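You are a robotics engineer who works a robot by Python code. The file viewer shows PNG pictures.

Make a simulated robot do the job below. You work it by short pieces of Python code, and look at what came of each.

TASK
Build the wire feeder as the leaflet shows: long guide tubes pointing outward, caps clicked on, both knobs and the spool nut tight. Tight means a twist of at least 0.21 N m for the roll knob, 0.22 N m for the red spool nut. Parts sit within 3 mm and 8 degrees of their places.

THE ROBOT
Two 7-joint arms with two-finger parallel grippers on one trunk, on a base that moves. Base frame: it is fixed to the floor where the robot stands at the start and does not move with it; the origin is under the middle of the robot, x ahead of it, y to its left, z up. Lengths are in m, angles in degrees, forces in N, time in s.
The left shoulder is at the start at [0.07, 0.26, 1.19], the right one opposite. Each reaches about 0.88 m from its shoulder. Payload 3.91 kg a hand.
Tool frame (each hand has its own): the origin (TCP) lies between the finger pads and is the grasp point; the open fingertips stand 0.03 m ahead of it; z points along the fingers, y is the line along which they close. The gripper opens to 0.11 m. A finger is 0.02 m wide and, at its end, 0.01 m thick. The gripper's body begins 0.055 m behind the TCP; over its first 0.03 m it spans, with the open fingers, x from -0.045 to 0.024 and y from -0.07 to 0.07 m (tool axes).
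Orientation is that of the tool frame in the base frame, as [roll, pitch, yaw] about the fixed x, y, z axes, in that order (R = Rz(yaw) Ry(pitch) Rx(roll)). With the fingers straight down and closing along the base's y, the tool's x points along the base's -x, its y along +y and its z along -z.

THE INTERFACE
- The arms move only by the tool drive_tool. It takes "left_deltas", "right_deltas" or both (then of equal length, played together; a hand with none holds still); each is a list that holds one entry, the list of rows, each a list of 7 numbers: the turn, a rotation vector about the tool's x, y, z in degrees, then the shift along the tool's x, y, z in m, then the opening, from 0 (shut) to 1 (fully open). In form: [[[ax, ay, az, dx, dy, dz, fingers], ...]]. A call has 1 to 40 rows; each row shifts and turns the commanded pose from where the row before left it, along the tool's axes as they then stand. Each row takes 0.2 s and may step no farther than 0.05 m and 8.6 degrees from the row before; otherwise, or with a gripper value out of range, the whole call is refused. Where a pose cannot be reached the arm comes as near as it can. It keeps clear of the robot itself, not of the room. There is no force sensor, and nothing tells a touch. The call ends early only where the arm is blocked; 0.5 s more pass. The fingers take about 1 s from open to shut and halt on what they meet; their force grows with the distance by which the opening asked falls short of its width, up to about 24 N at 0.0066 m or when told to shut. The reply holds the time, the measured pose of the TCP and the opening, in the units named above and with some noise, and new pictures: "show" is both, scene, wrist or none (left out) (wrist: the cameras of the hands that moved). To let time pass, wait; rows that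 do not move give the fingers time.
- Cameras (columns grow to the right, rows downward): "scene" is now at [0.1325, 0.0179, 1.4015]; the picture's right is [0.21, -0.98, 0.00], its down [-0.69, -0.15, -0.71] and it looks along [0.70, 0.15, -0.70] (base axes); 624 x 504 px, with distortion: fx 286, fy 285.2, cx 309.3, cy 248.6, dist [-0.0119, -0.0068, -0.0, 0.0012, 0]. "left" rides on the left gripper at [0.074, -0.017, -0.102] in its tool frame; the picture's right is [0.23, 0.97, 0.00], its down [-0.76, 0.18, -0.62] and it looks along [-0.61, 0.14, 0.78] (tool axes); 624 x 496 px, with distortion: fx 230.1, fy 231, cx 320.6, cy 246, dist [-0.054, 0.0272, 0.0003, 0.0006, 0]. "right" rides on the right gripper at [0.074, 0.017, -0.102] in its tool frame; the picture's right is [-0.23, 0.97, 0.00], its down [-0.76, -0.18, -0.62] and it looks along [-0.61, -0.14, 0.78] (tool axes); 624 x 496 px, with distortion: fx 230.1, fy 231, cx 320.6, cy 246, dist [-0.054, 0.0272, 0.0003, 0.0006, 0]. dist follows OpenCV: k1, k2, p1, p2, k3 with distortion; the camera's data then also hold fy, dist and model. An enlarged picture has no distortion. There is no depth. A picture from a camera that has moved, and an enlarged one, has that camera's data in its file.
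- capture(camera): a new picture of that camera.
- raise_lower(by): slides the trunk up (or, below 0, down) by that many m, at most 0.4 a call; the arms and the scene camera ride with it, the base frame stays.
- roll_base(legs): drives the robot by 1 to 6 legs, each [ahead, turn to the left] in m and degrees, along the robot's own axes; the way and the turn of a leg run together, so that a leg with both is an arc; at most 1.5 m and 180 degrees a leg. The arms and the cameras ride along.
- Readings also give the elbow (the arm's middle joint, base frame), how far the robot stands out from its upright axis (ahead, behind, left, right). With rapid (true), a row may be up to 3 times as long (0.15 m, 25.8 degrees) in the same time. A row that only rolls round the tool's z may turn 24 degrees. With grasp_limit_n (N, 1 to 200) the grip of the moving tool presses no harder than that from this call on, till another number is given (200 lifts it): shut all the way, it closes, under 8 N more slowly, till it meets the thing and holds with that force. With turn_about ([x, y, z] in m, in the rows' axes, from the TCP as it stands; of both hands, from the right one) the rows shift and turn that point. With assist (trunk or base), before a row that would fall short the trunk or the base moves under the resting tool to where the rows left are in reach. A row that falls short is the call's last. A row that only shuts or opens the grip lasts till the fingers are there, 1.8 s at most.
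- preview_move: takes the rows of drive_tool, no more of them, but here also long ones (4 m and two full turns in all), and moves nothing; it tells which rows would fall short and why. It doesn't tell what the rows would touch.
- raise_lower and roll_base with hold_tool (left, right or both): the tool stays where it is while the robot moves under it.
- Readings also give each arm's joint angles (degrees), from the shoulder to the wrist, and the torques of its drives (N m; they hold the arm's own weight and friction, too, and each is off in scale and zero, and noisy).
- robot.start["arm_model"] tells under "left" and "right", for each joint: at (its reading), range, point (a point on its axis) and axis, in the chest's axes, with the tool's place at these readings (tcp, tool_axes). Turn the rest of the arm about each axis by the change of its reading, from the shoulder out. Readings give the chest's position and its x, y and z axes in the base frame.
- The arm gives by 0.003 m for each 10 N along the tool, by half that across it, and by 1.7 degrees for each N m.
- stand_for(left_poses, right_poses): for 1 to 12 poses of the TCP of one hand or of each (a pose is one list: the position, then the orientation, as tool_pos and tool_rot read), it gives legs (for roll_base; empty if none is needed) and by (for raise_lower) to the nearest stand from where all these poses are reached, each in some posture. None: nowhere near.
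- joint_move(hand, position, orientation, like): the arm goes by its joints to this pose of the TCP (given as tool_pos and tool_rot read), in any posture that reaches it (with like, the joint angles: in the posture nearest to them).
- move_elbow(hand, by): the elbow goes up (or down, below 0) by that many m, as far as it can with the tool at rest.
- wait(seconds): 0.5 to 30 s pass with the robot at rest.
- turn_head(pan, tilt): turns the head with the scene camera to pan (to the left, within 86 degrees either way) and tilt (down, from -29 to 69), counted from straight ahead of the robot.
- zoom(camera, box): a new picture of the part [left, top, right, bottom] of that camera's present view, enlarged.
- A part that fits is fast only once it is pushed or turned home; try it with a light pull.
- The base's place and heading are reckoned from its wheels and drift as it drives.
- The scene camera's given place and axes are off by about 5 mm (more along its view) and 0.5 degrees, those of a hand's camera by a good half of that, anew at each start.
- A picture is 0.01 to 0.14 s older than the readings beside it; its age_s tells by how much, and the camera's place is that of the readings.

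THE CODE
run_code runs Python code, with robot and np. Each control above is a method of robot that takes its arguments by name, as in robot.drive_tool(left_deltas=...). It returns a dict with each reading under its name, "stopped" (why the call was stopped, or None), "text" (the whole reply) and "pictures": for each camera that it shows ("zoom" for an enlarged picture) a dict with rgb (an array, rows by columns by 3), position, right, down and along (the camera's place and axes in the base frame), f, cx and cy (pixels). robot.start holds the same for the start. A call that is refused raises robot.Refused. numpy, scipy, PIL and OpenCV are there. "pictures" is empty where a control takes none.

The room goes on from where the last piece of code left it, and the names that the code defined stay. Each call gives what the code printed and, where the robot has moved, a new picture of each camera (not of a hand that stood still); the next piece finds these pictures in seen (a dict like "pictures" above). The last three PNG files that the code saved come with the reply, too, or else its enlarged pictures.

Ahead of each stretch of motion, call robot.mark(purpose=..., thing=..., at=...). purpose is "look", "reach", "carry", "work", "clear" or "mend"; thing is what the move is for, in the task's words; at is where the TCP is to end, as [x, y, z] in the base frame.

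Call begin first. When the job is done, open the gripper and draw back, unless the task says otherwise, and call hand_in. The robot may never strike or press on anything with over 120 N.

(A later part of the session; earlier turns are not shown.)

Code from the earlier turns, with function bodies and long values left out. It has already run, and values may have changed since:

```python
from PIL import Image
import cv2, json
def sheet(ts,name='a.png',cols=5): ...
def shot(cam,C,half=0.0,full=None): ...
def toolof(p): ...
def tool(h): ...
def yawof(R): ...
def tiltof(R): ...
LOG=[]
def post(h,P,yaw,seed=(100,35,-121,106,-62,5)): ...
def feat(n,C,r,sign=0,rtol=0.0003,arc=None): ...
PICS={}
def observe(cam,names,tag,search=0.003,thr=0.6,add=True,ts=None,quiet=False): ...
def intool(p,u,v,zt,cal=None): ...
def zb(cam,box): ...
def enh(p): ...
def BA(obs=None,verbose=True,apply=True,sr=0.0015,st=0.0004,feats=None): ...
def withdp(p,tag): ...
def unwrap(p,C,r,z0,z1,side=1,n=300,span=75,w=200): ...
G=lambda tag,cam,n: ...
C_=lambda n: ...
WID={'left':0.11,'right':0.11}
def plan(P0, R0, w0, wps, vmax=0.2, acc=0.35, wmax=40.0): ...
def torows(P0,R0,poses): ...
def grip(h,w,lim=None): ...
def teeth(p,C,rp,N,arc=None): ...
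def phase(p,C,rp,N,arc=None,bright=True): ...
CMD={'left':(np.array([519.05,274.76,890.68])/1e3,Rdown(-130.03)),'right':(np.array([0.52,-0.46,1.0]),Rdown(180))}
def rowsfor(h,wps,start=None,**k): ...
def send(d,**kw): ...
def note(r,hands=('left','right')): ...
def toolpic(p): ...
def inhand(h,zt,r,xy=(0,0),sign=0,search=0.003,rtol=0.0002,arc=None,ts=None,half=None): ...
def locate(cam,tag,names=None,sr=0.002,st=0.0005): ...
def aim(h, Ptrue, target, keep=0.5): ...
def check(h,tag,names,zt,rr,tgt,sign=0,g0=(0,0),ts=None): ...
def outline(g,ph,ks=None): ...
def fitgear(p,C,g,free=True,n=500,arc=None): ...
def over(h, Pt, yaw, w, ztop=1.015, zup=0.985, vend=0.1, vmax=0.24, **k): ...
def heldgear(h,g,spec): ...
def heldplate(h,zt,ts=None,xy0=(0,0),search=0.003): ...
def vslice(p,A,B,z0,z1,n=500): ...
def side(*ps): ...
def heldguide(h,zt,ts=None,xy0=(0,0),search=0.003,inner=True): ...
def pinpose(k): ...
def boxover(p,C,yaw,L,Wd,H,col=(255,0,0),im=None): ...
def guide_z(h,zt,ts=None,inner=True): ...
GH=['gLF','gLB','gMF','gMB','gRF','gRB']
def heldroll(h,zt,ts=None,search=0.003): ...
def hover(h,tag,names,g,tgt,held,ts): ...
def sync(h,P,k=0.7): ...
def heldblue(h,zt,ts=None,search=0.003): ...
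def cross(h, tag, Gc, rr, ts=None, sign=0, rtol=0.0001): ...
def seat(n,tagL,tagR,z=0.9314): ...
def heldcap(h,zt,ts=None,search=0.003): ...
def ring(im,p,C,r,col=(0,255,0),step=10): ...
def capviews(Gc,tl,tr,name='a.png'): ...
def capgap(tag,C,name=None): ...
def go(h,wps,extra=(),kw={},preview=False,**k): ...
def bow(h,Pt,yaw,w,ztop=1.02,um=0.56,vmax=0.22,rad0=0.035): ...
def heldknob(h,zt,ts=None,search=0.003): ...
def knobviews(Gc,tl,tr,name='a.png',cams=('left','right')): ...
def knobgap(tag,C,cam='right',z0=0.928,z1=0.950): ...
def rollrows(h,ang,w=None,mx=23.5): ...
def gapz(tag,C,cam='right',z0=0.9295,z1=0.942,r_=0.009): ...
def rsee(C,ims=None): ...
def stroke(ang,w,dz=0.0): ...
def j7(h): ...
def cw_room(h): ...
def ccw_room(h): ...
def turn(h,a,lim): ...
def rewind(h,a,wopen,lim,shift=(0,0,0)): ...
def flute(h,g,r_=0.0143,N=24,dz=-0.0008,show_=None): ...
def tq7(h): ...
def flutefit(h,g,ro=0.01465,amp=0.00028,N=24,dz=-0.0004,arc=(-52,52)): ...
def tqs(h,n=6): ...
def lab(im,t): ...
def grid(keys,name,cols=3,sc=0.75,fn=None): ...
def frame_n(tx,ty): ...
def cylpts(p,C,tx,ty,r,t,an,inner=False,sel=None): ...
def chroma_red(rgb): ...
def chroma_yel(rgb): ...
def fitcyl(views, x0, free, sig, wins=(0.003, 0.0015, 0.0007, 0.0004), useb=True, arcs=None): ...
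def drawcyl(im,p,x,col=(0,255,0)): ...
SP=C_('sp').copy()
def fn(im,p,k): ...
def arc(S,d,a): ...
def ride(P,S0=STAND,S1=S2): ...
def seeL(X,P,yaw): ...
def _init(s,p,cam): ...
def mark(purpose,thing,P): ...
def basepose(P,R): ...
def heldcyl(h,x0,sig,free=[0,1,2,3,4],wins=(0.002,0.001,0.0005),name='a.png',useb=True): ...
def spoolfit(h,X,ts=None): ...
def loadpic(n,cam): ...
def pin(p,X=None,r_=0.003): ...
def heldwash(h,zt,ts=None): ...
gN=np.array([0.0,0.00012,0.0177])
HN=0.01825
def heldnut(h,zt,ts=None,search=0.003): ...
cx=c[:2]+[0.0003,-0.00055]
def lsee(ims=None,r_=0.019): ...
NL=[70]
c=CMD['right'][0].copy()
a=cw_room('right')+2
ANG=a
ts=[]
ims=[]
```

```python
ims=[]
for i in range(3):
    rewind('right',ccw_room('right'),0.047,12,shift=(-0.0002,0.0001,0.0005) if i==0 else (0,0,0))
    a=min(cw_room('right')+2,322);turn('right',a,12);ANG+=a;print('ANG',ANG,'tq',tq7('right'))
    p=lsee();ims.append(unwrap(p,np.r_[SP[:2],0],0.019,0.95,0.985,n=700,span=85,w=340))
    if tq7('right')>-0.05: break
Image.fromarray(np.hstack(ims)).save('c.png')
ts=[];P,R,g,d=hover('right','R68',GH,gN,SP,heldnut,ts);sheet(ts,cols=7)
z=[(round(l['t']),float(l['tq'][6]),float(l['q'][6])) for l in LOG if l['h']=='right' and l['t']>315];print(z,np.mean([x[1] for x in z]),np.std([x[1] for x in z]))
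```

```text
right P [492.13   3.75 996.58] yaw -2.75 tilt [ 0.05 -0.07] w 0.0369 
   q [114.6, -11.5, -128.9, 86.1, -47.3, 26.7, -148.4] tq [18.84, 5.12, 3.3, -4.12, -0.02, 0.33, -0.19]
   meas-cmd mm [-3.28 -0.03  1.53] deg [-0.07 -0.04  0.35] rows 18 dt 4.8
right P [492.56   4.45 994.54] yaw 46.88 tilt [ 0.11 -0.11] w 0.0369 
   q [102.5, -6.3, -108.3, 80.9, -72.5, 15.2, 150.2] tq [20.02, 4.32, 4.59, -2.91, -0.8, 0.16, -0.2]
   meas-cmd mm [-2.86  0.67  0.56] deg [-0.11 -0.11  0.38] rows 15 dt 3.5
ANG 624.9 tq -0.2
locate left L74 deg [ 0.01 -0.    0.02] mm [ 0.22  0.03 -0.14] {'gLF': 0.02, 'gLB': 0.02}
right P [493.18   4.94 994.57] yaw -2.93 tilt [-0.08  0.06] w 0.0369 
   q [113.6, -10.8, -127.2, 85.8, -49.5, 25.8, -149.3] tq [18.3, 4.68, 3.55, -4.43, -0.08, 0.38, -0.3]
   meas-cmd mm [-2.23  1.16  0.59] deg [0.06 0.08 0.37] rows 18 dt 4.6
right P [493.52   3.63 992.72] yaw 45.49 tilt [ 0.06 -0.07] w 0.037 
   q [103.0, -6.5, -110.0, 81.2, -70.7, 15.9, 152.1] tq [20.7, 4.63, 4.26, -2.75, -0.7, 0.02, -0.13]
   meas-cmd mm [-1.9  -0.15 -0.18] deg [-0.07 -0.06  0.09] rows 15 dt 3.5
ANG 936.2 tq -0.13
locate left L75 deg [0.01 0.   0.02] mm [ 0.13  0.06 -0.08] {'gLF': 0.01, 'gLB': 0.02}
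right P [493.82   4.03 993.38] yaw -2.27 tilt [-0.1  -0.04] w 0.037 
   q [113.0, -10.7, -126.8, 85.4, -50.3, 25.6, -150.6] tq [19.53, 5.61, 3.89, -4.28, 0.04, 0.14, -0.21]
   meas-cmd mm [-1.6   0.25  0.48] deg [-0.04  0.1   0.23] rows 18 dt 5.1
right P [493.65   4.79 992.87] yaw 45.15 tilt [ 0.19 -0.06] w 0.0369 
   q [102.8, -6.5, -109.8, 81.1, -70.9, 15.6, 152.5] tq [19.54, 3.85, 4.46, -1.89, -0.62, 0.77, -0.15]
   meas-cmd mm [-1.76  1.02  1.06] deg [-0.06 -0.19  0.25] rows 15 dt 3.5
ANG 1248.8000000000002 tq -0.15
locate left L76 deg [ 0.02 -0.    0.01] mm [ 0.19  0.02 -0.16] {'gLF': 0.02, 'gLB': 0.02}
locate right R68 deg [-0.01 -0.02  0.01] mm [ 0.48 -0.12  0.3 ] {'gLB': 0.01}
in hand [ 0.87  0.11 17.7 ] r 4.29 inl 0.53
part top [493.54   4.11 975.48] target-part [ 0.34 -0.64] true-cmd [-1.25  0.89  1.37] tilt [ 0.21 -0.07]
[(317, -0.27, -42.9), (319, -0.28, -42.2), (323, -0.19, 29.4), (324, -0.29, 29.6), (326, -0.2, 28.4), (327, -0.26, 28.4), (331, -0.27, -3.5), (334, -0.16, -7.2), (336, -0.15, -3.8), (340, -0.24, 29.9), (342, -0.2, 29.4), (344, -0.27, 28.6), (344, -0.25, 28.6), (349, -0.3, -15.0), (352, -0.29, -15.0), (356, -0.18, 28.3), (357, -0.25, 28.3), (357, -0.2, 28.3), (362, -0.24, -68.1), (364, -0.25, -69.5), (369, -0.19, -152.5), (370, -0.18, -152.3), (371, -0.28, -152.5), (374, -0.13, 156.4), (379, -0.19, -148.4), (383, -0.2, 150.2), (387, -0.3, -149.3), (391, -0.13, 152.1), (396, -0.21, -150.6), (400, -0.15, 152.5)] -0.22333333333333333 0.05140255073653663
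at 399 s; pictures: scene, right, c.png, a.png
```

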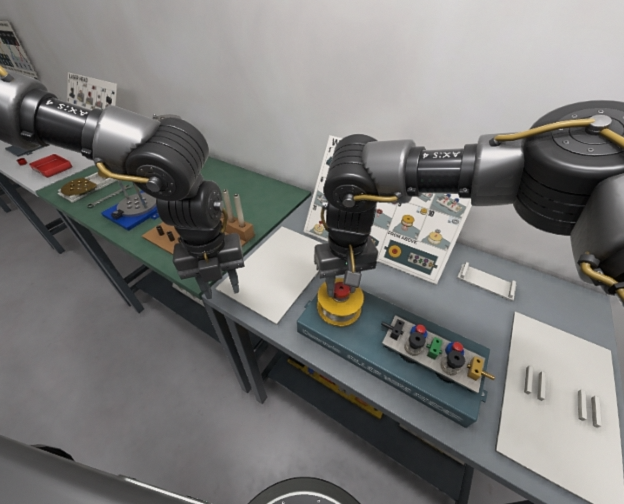

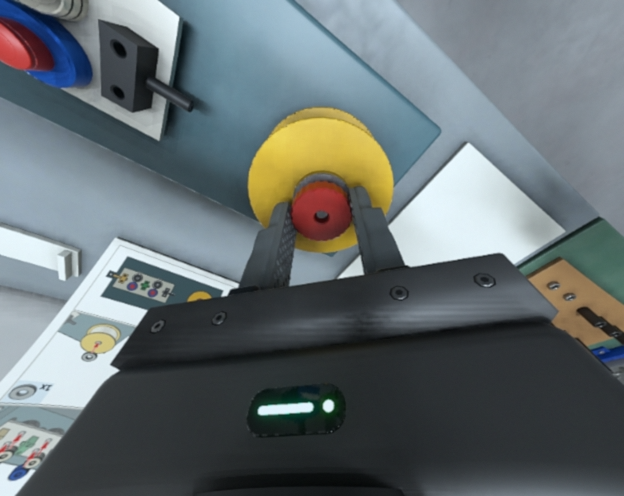

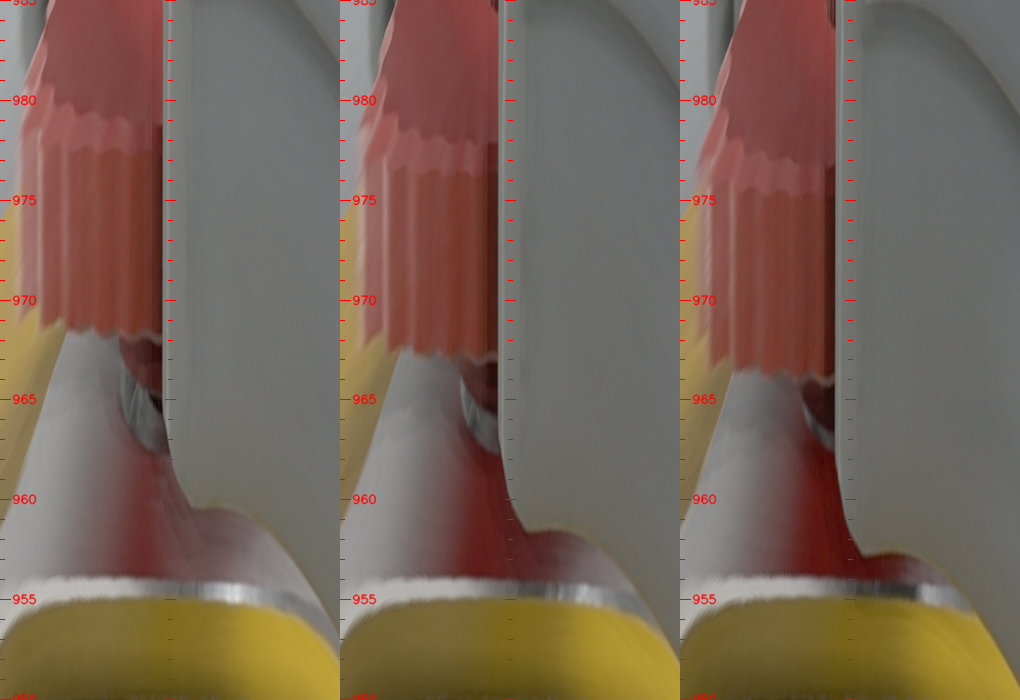

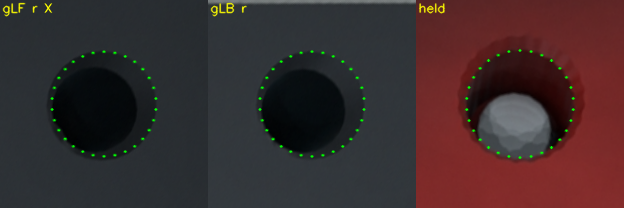

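```python
rewind('right',ccw_room('right'),0.047,200,shift=(-0.0005,-0.0001,0.0005))
def nutfl(g=np.array([0.0003,0.0001,0.0178])): return flutefit('right',g,ro=0.01865,amp=0.0003,dz=-0.0002,arc=(-52,52))
nutfl()
turn('right',190,200);ANG+=190;print('ANG',ANG,'tq',tq7('right'));nutfl()
p=lsee();Image.fromarray(np.hstack([cv2.resize(enh(p),(880,700)),unwrap(p,np.r_[SP[:2],0],0.019,0.95,0.985,n=700,span=85,w=340),unwrap(p,np.r_[SP[:2],0],0.011,0.95,0.985,n=700,span=85,w=340)])).save('c.png')
```

```text
right P [492.31   3.51 992.75] yaw -2.11 tilt [ 0.04 -0.01] w 0.0364 
   q [113.9, -11.3, -128.5, 86.0, -47.9, 26.2, -149.3] tq [18.9, 5.24, 3.41, -4.07, 0.08, 0.41, -0.31]
   meas-cmd mm [-2.6  -0.24  0.44] deg [-0.01 -0.04  0.49] rows 18 dt 4.8
flutes: centre [ 0.89 -0.09] phase 11.97 res 0.119
right P [492.36   3.51 992.16] yaw 167.90 tilt [ 0.12 -0.16] w 0.0364 
   q [103.2, -6.7, -110.3, 81.3, -70.5, 16.1, 29.9] tq [18.29, 3.26, 5.8, -1.82, -0.24, 0.77, -0.11]
   meas-cmd mm [-2.55 -0.24  0.51] deg [-0.16 -0.12  0.5 ] rows 10 dt 2.5
ANG 1438.8000000000002 tq -0.11
flutes: centre [0.7  0.26] phase 12.07 res 0.025
locate left L77 deg [0.02 0.   0.02] mm [ 0.2   0.04 -0.18] {'gLF': 0.02, 'gLB': 0.02}
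at 407 s; pictures: scene, right, c.png
```

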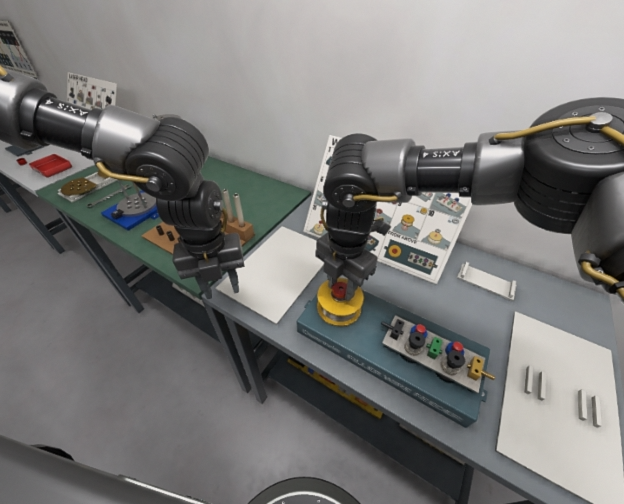

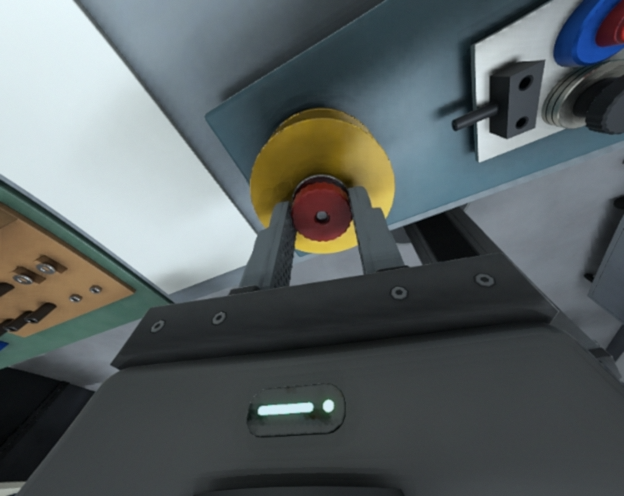

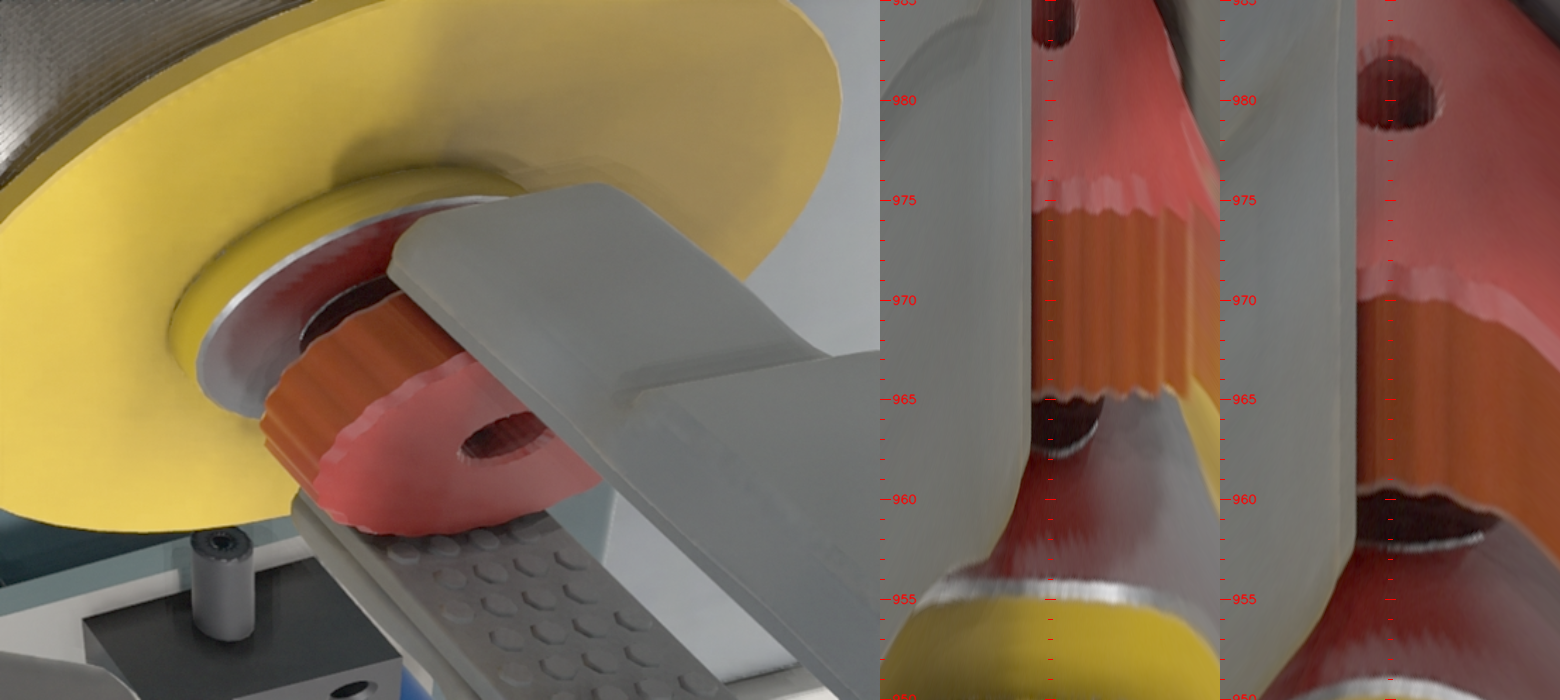

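```python
for i in range(4):
    a=14 if i==0 else 8.5
    r=send({'right':[[0,0,a,0,0,0,0]]},grasp_limit_n=200);ANG+=a
    print('ANG',ANG,'tq over idle %.2f'%(tq7('right')+0.235));ph=nutfl(np.array([0.0007,0.0002,0.0178]))
    if tq7('right')+0.235>0.30 or abs((ph-12.07+7.5)%15-7.5)>3: break
```

```text
right P [492.41   3.21 992.46] yaw 154.10 tilt [ 0.21 -0.27] w 0.0364 
   q [103.8, -6.7, -110.5, 81.5, -70.2, 16.7, 44.0] tq [17.91, 2.02, 5.05, -1.67, -0.47, 1.09, -0.03]
   meas-cmd mm [-2.5  -0.54  0.81] deg [-0.27 -0.21  0.7 ] rows 1 dt 0.8
ANG 1452.8000000000002 tq over idle 0.20
flutes: centre [0.71 0.26] phase 12.06 res 0.025
right P [492.76   3.51 992.21] yaw 145.90 tilt [ 0.22 -0.3 ] w 0.0364 
   q [103.0, -6.5, -109.1, 81.1, -71.7, 15.7, 51.6] tq [18.61, 2.31, 4.74, -2.14, -0.58, 1.11, 0.01]
   meas-cmd mm [-2.15 -0.24  0.56] deg [-0.3  -0.22  0.99] rows 1 dt 0.6
ANG 1461.3000000000002 tq over idle 0.24
flutes: centre [0.72 0.28] phase 12.05 res 0.028
right P [493.15   3.27 992.86] yaw 137.50 tilt [ 0.3  -0.01] w 0.0363 
   q [103.3, -6.6, -110.4, 81.6, -70.3, 16.0, 60.6] tq [19.04, 3.51, 4.77, -1.55, -0.42, 0.76, 0.21]
   meas-cmd mm [-1.76 -0.48  1.21] deg [-0.01 -0.3   1.1 ] rows 1 dt 0.6
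ANG 1469.8000000000002 tq over idle 0.44
flutes: centre [1.03 0.3 ] phase 13.08 res 0.038
at 409 s; pictures: scene, right, 2811_zoom.png, 2816_zoom.png, 2821_zoom.png
```

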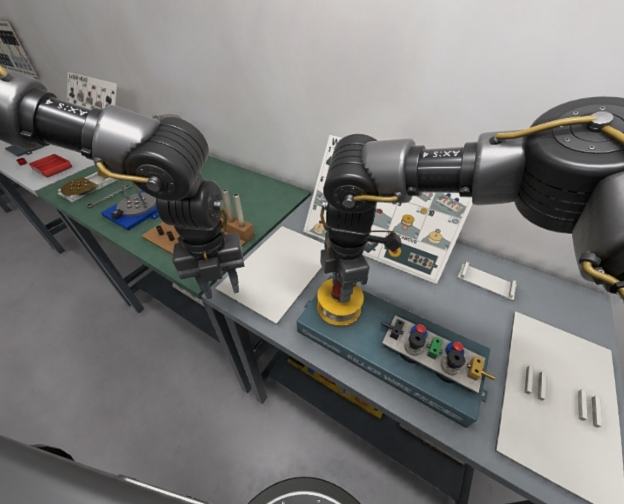

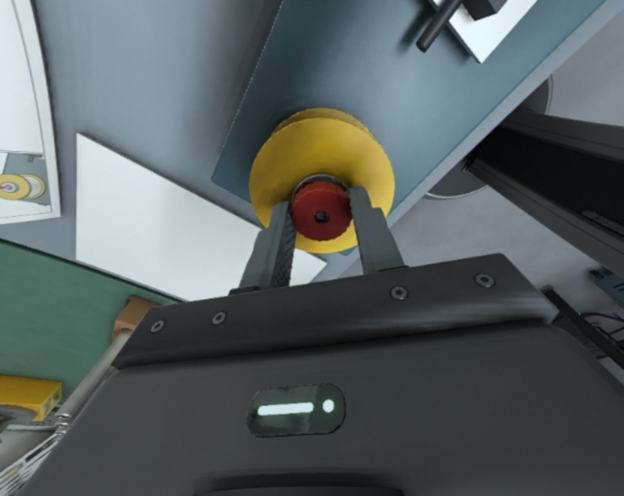

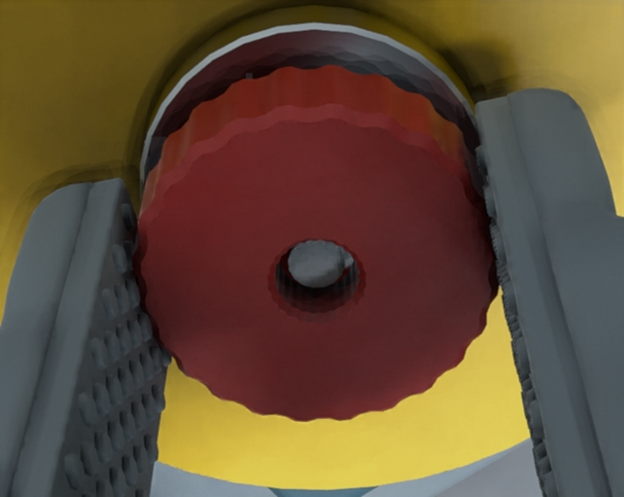

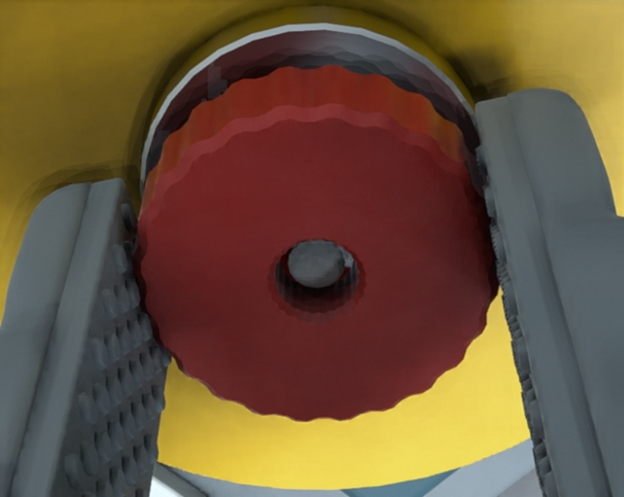

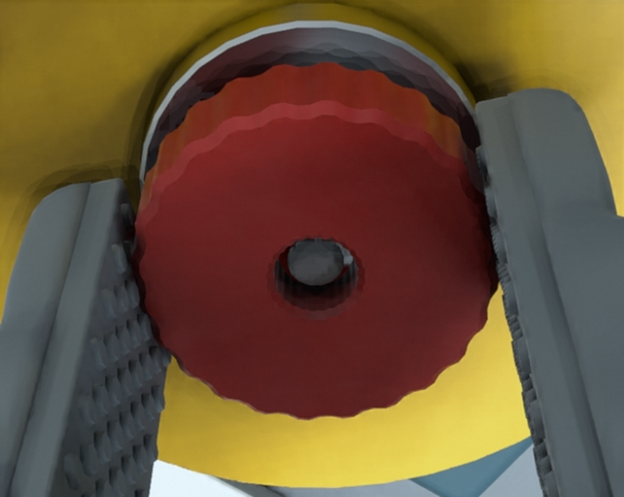

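```python
c=CMD['right'][0].copy();E=np.array([0.54,-0.13,1.10])
mark('clear','red spool nut',E)
WID['right']=0.052
rows=[[0,0,0,0,0,0,0.052/0.11]]+rowsfor('right',[dict(P=[c[0],c[1],1.055],rad=0.03,v=0.15),dict(P=E,w=0.07)],vmax=0.2)
t=robot.preview_move(right_deltas=[rows])['text'];print(len(rows),t)
assert 'every row is in reach' in t
r=send({'right':rows})
side(shot('scene',[0.49,-0.205,0.93],0.12),shot('scene',[*SP[:2],0.94],0.07)).save('a.png')
p=lsee();p2=withdp(shot('left',[*SP[:2],0.935],0.07),'L%d'%NL[0])
Image.fromarray(np.hstack([enh(p2)[:496],enh(p)[:496],unwrap(p,np.r_[SP[:2],0],0.009,0.95,0.975,n=496,span=85,w=300)])).save('b.png')
side(shot('right',[0.49,-0.205,0.93],0.11),shot('scene',[0.735,-0.09,0.91],0.11)).save('c.png')
```

```text
10 every row is in reach
right P [ 539.86 -131.4  1099.79] yaw 137.00 tilt [-0.09  0.11] w 0.0703 
   q [118.2, 14.4, -110.8, 100.4, -71.8, 24.4, 57.5] tq [18.56, 0.96, 5.2, -3.16, -0.14, 0.42, -0.22]
   meas-cmd mm [-0.14 -1.4  -0.21] deg [0.11 0.09 0.6 ] rows 10 dt 3.2
locate left L78 deg [-0.05 -0.03  0.05] mm [ 0.56 -0.2   0.42] {'gLF': 0.04, 'gLB': 0.03}
at 412 s; pictures: scene, right, a.png, b.png, c.png
```

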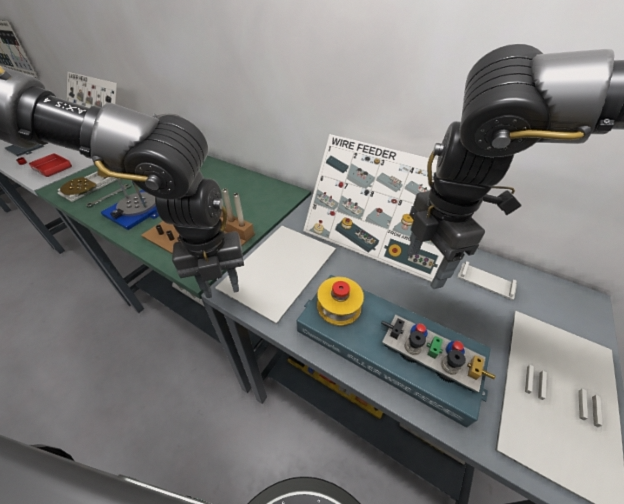

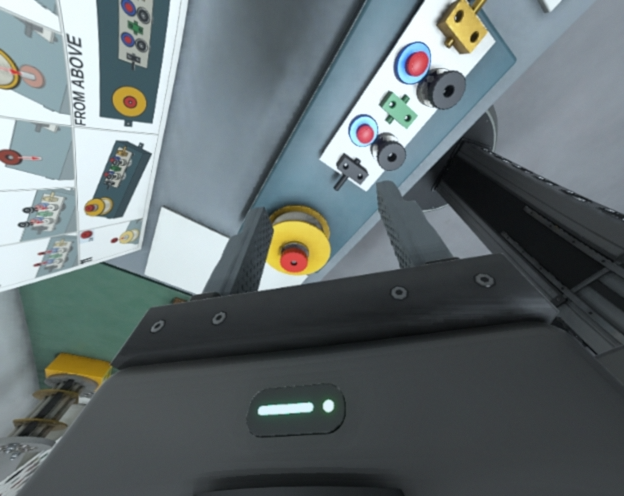

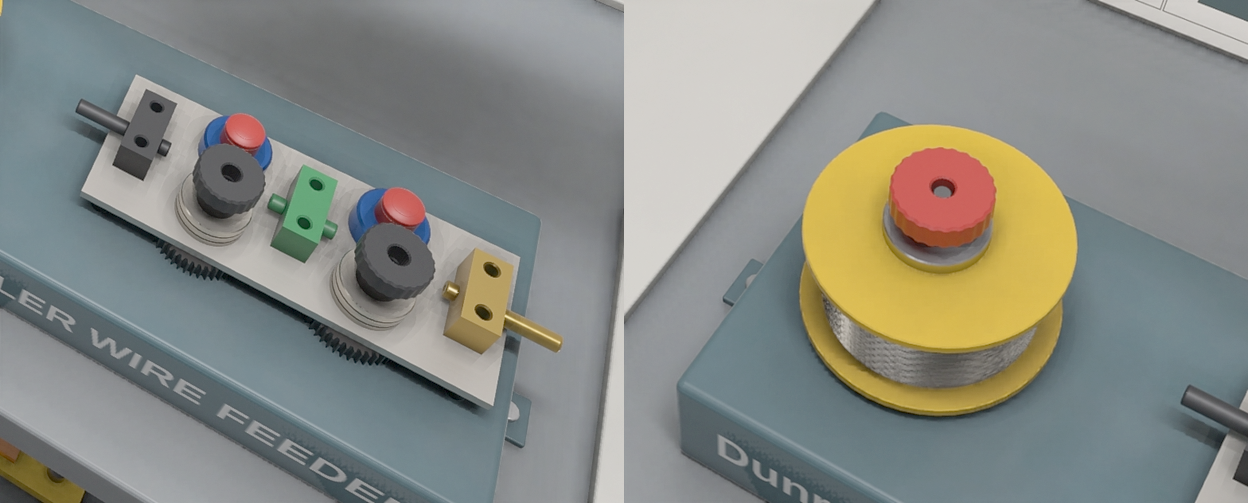

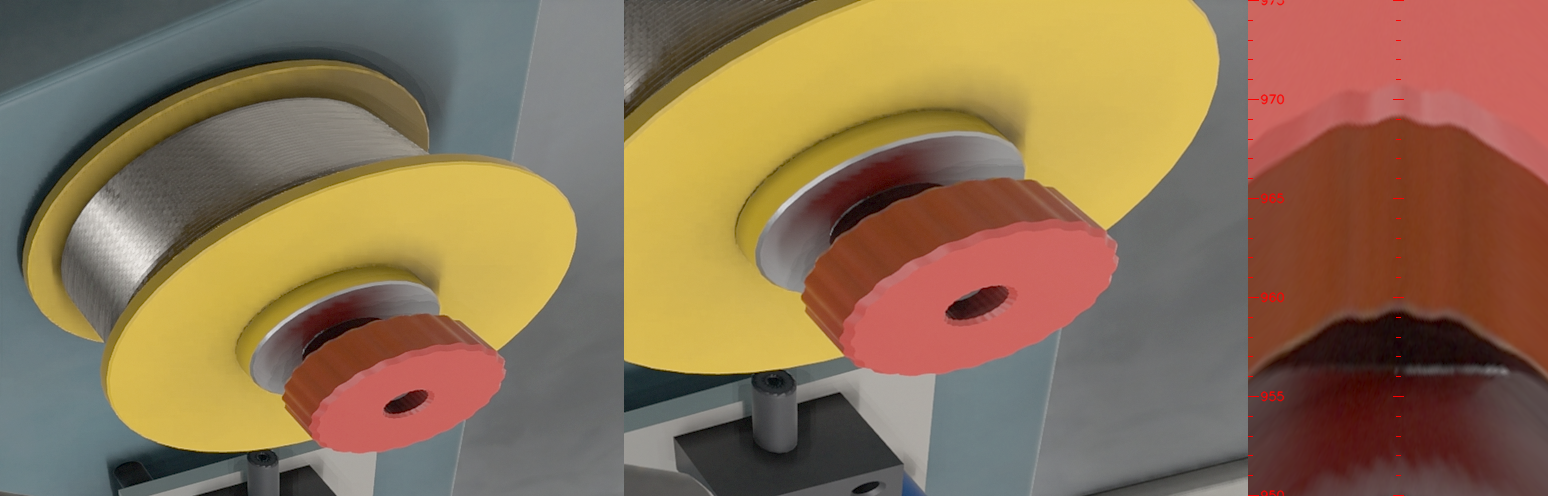

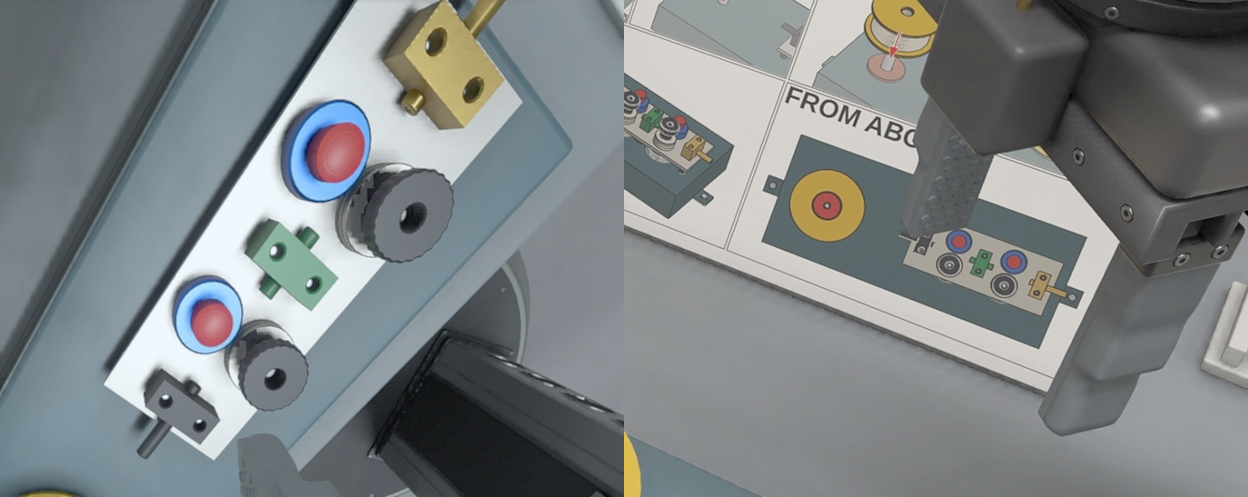

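Request:
hand_in()

```text
Handed in.
```

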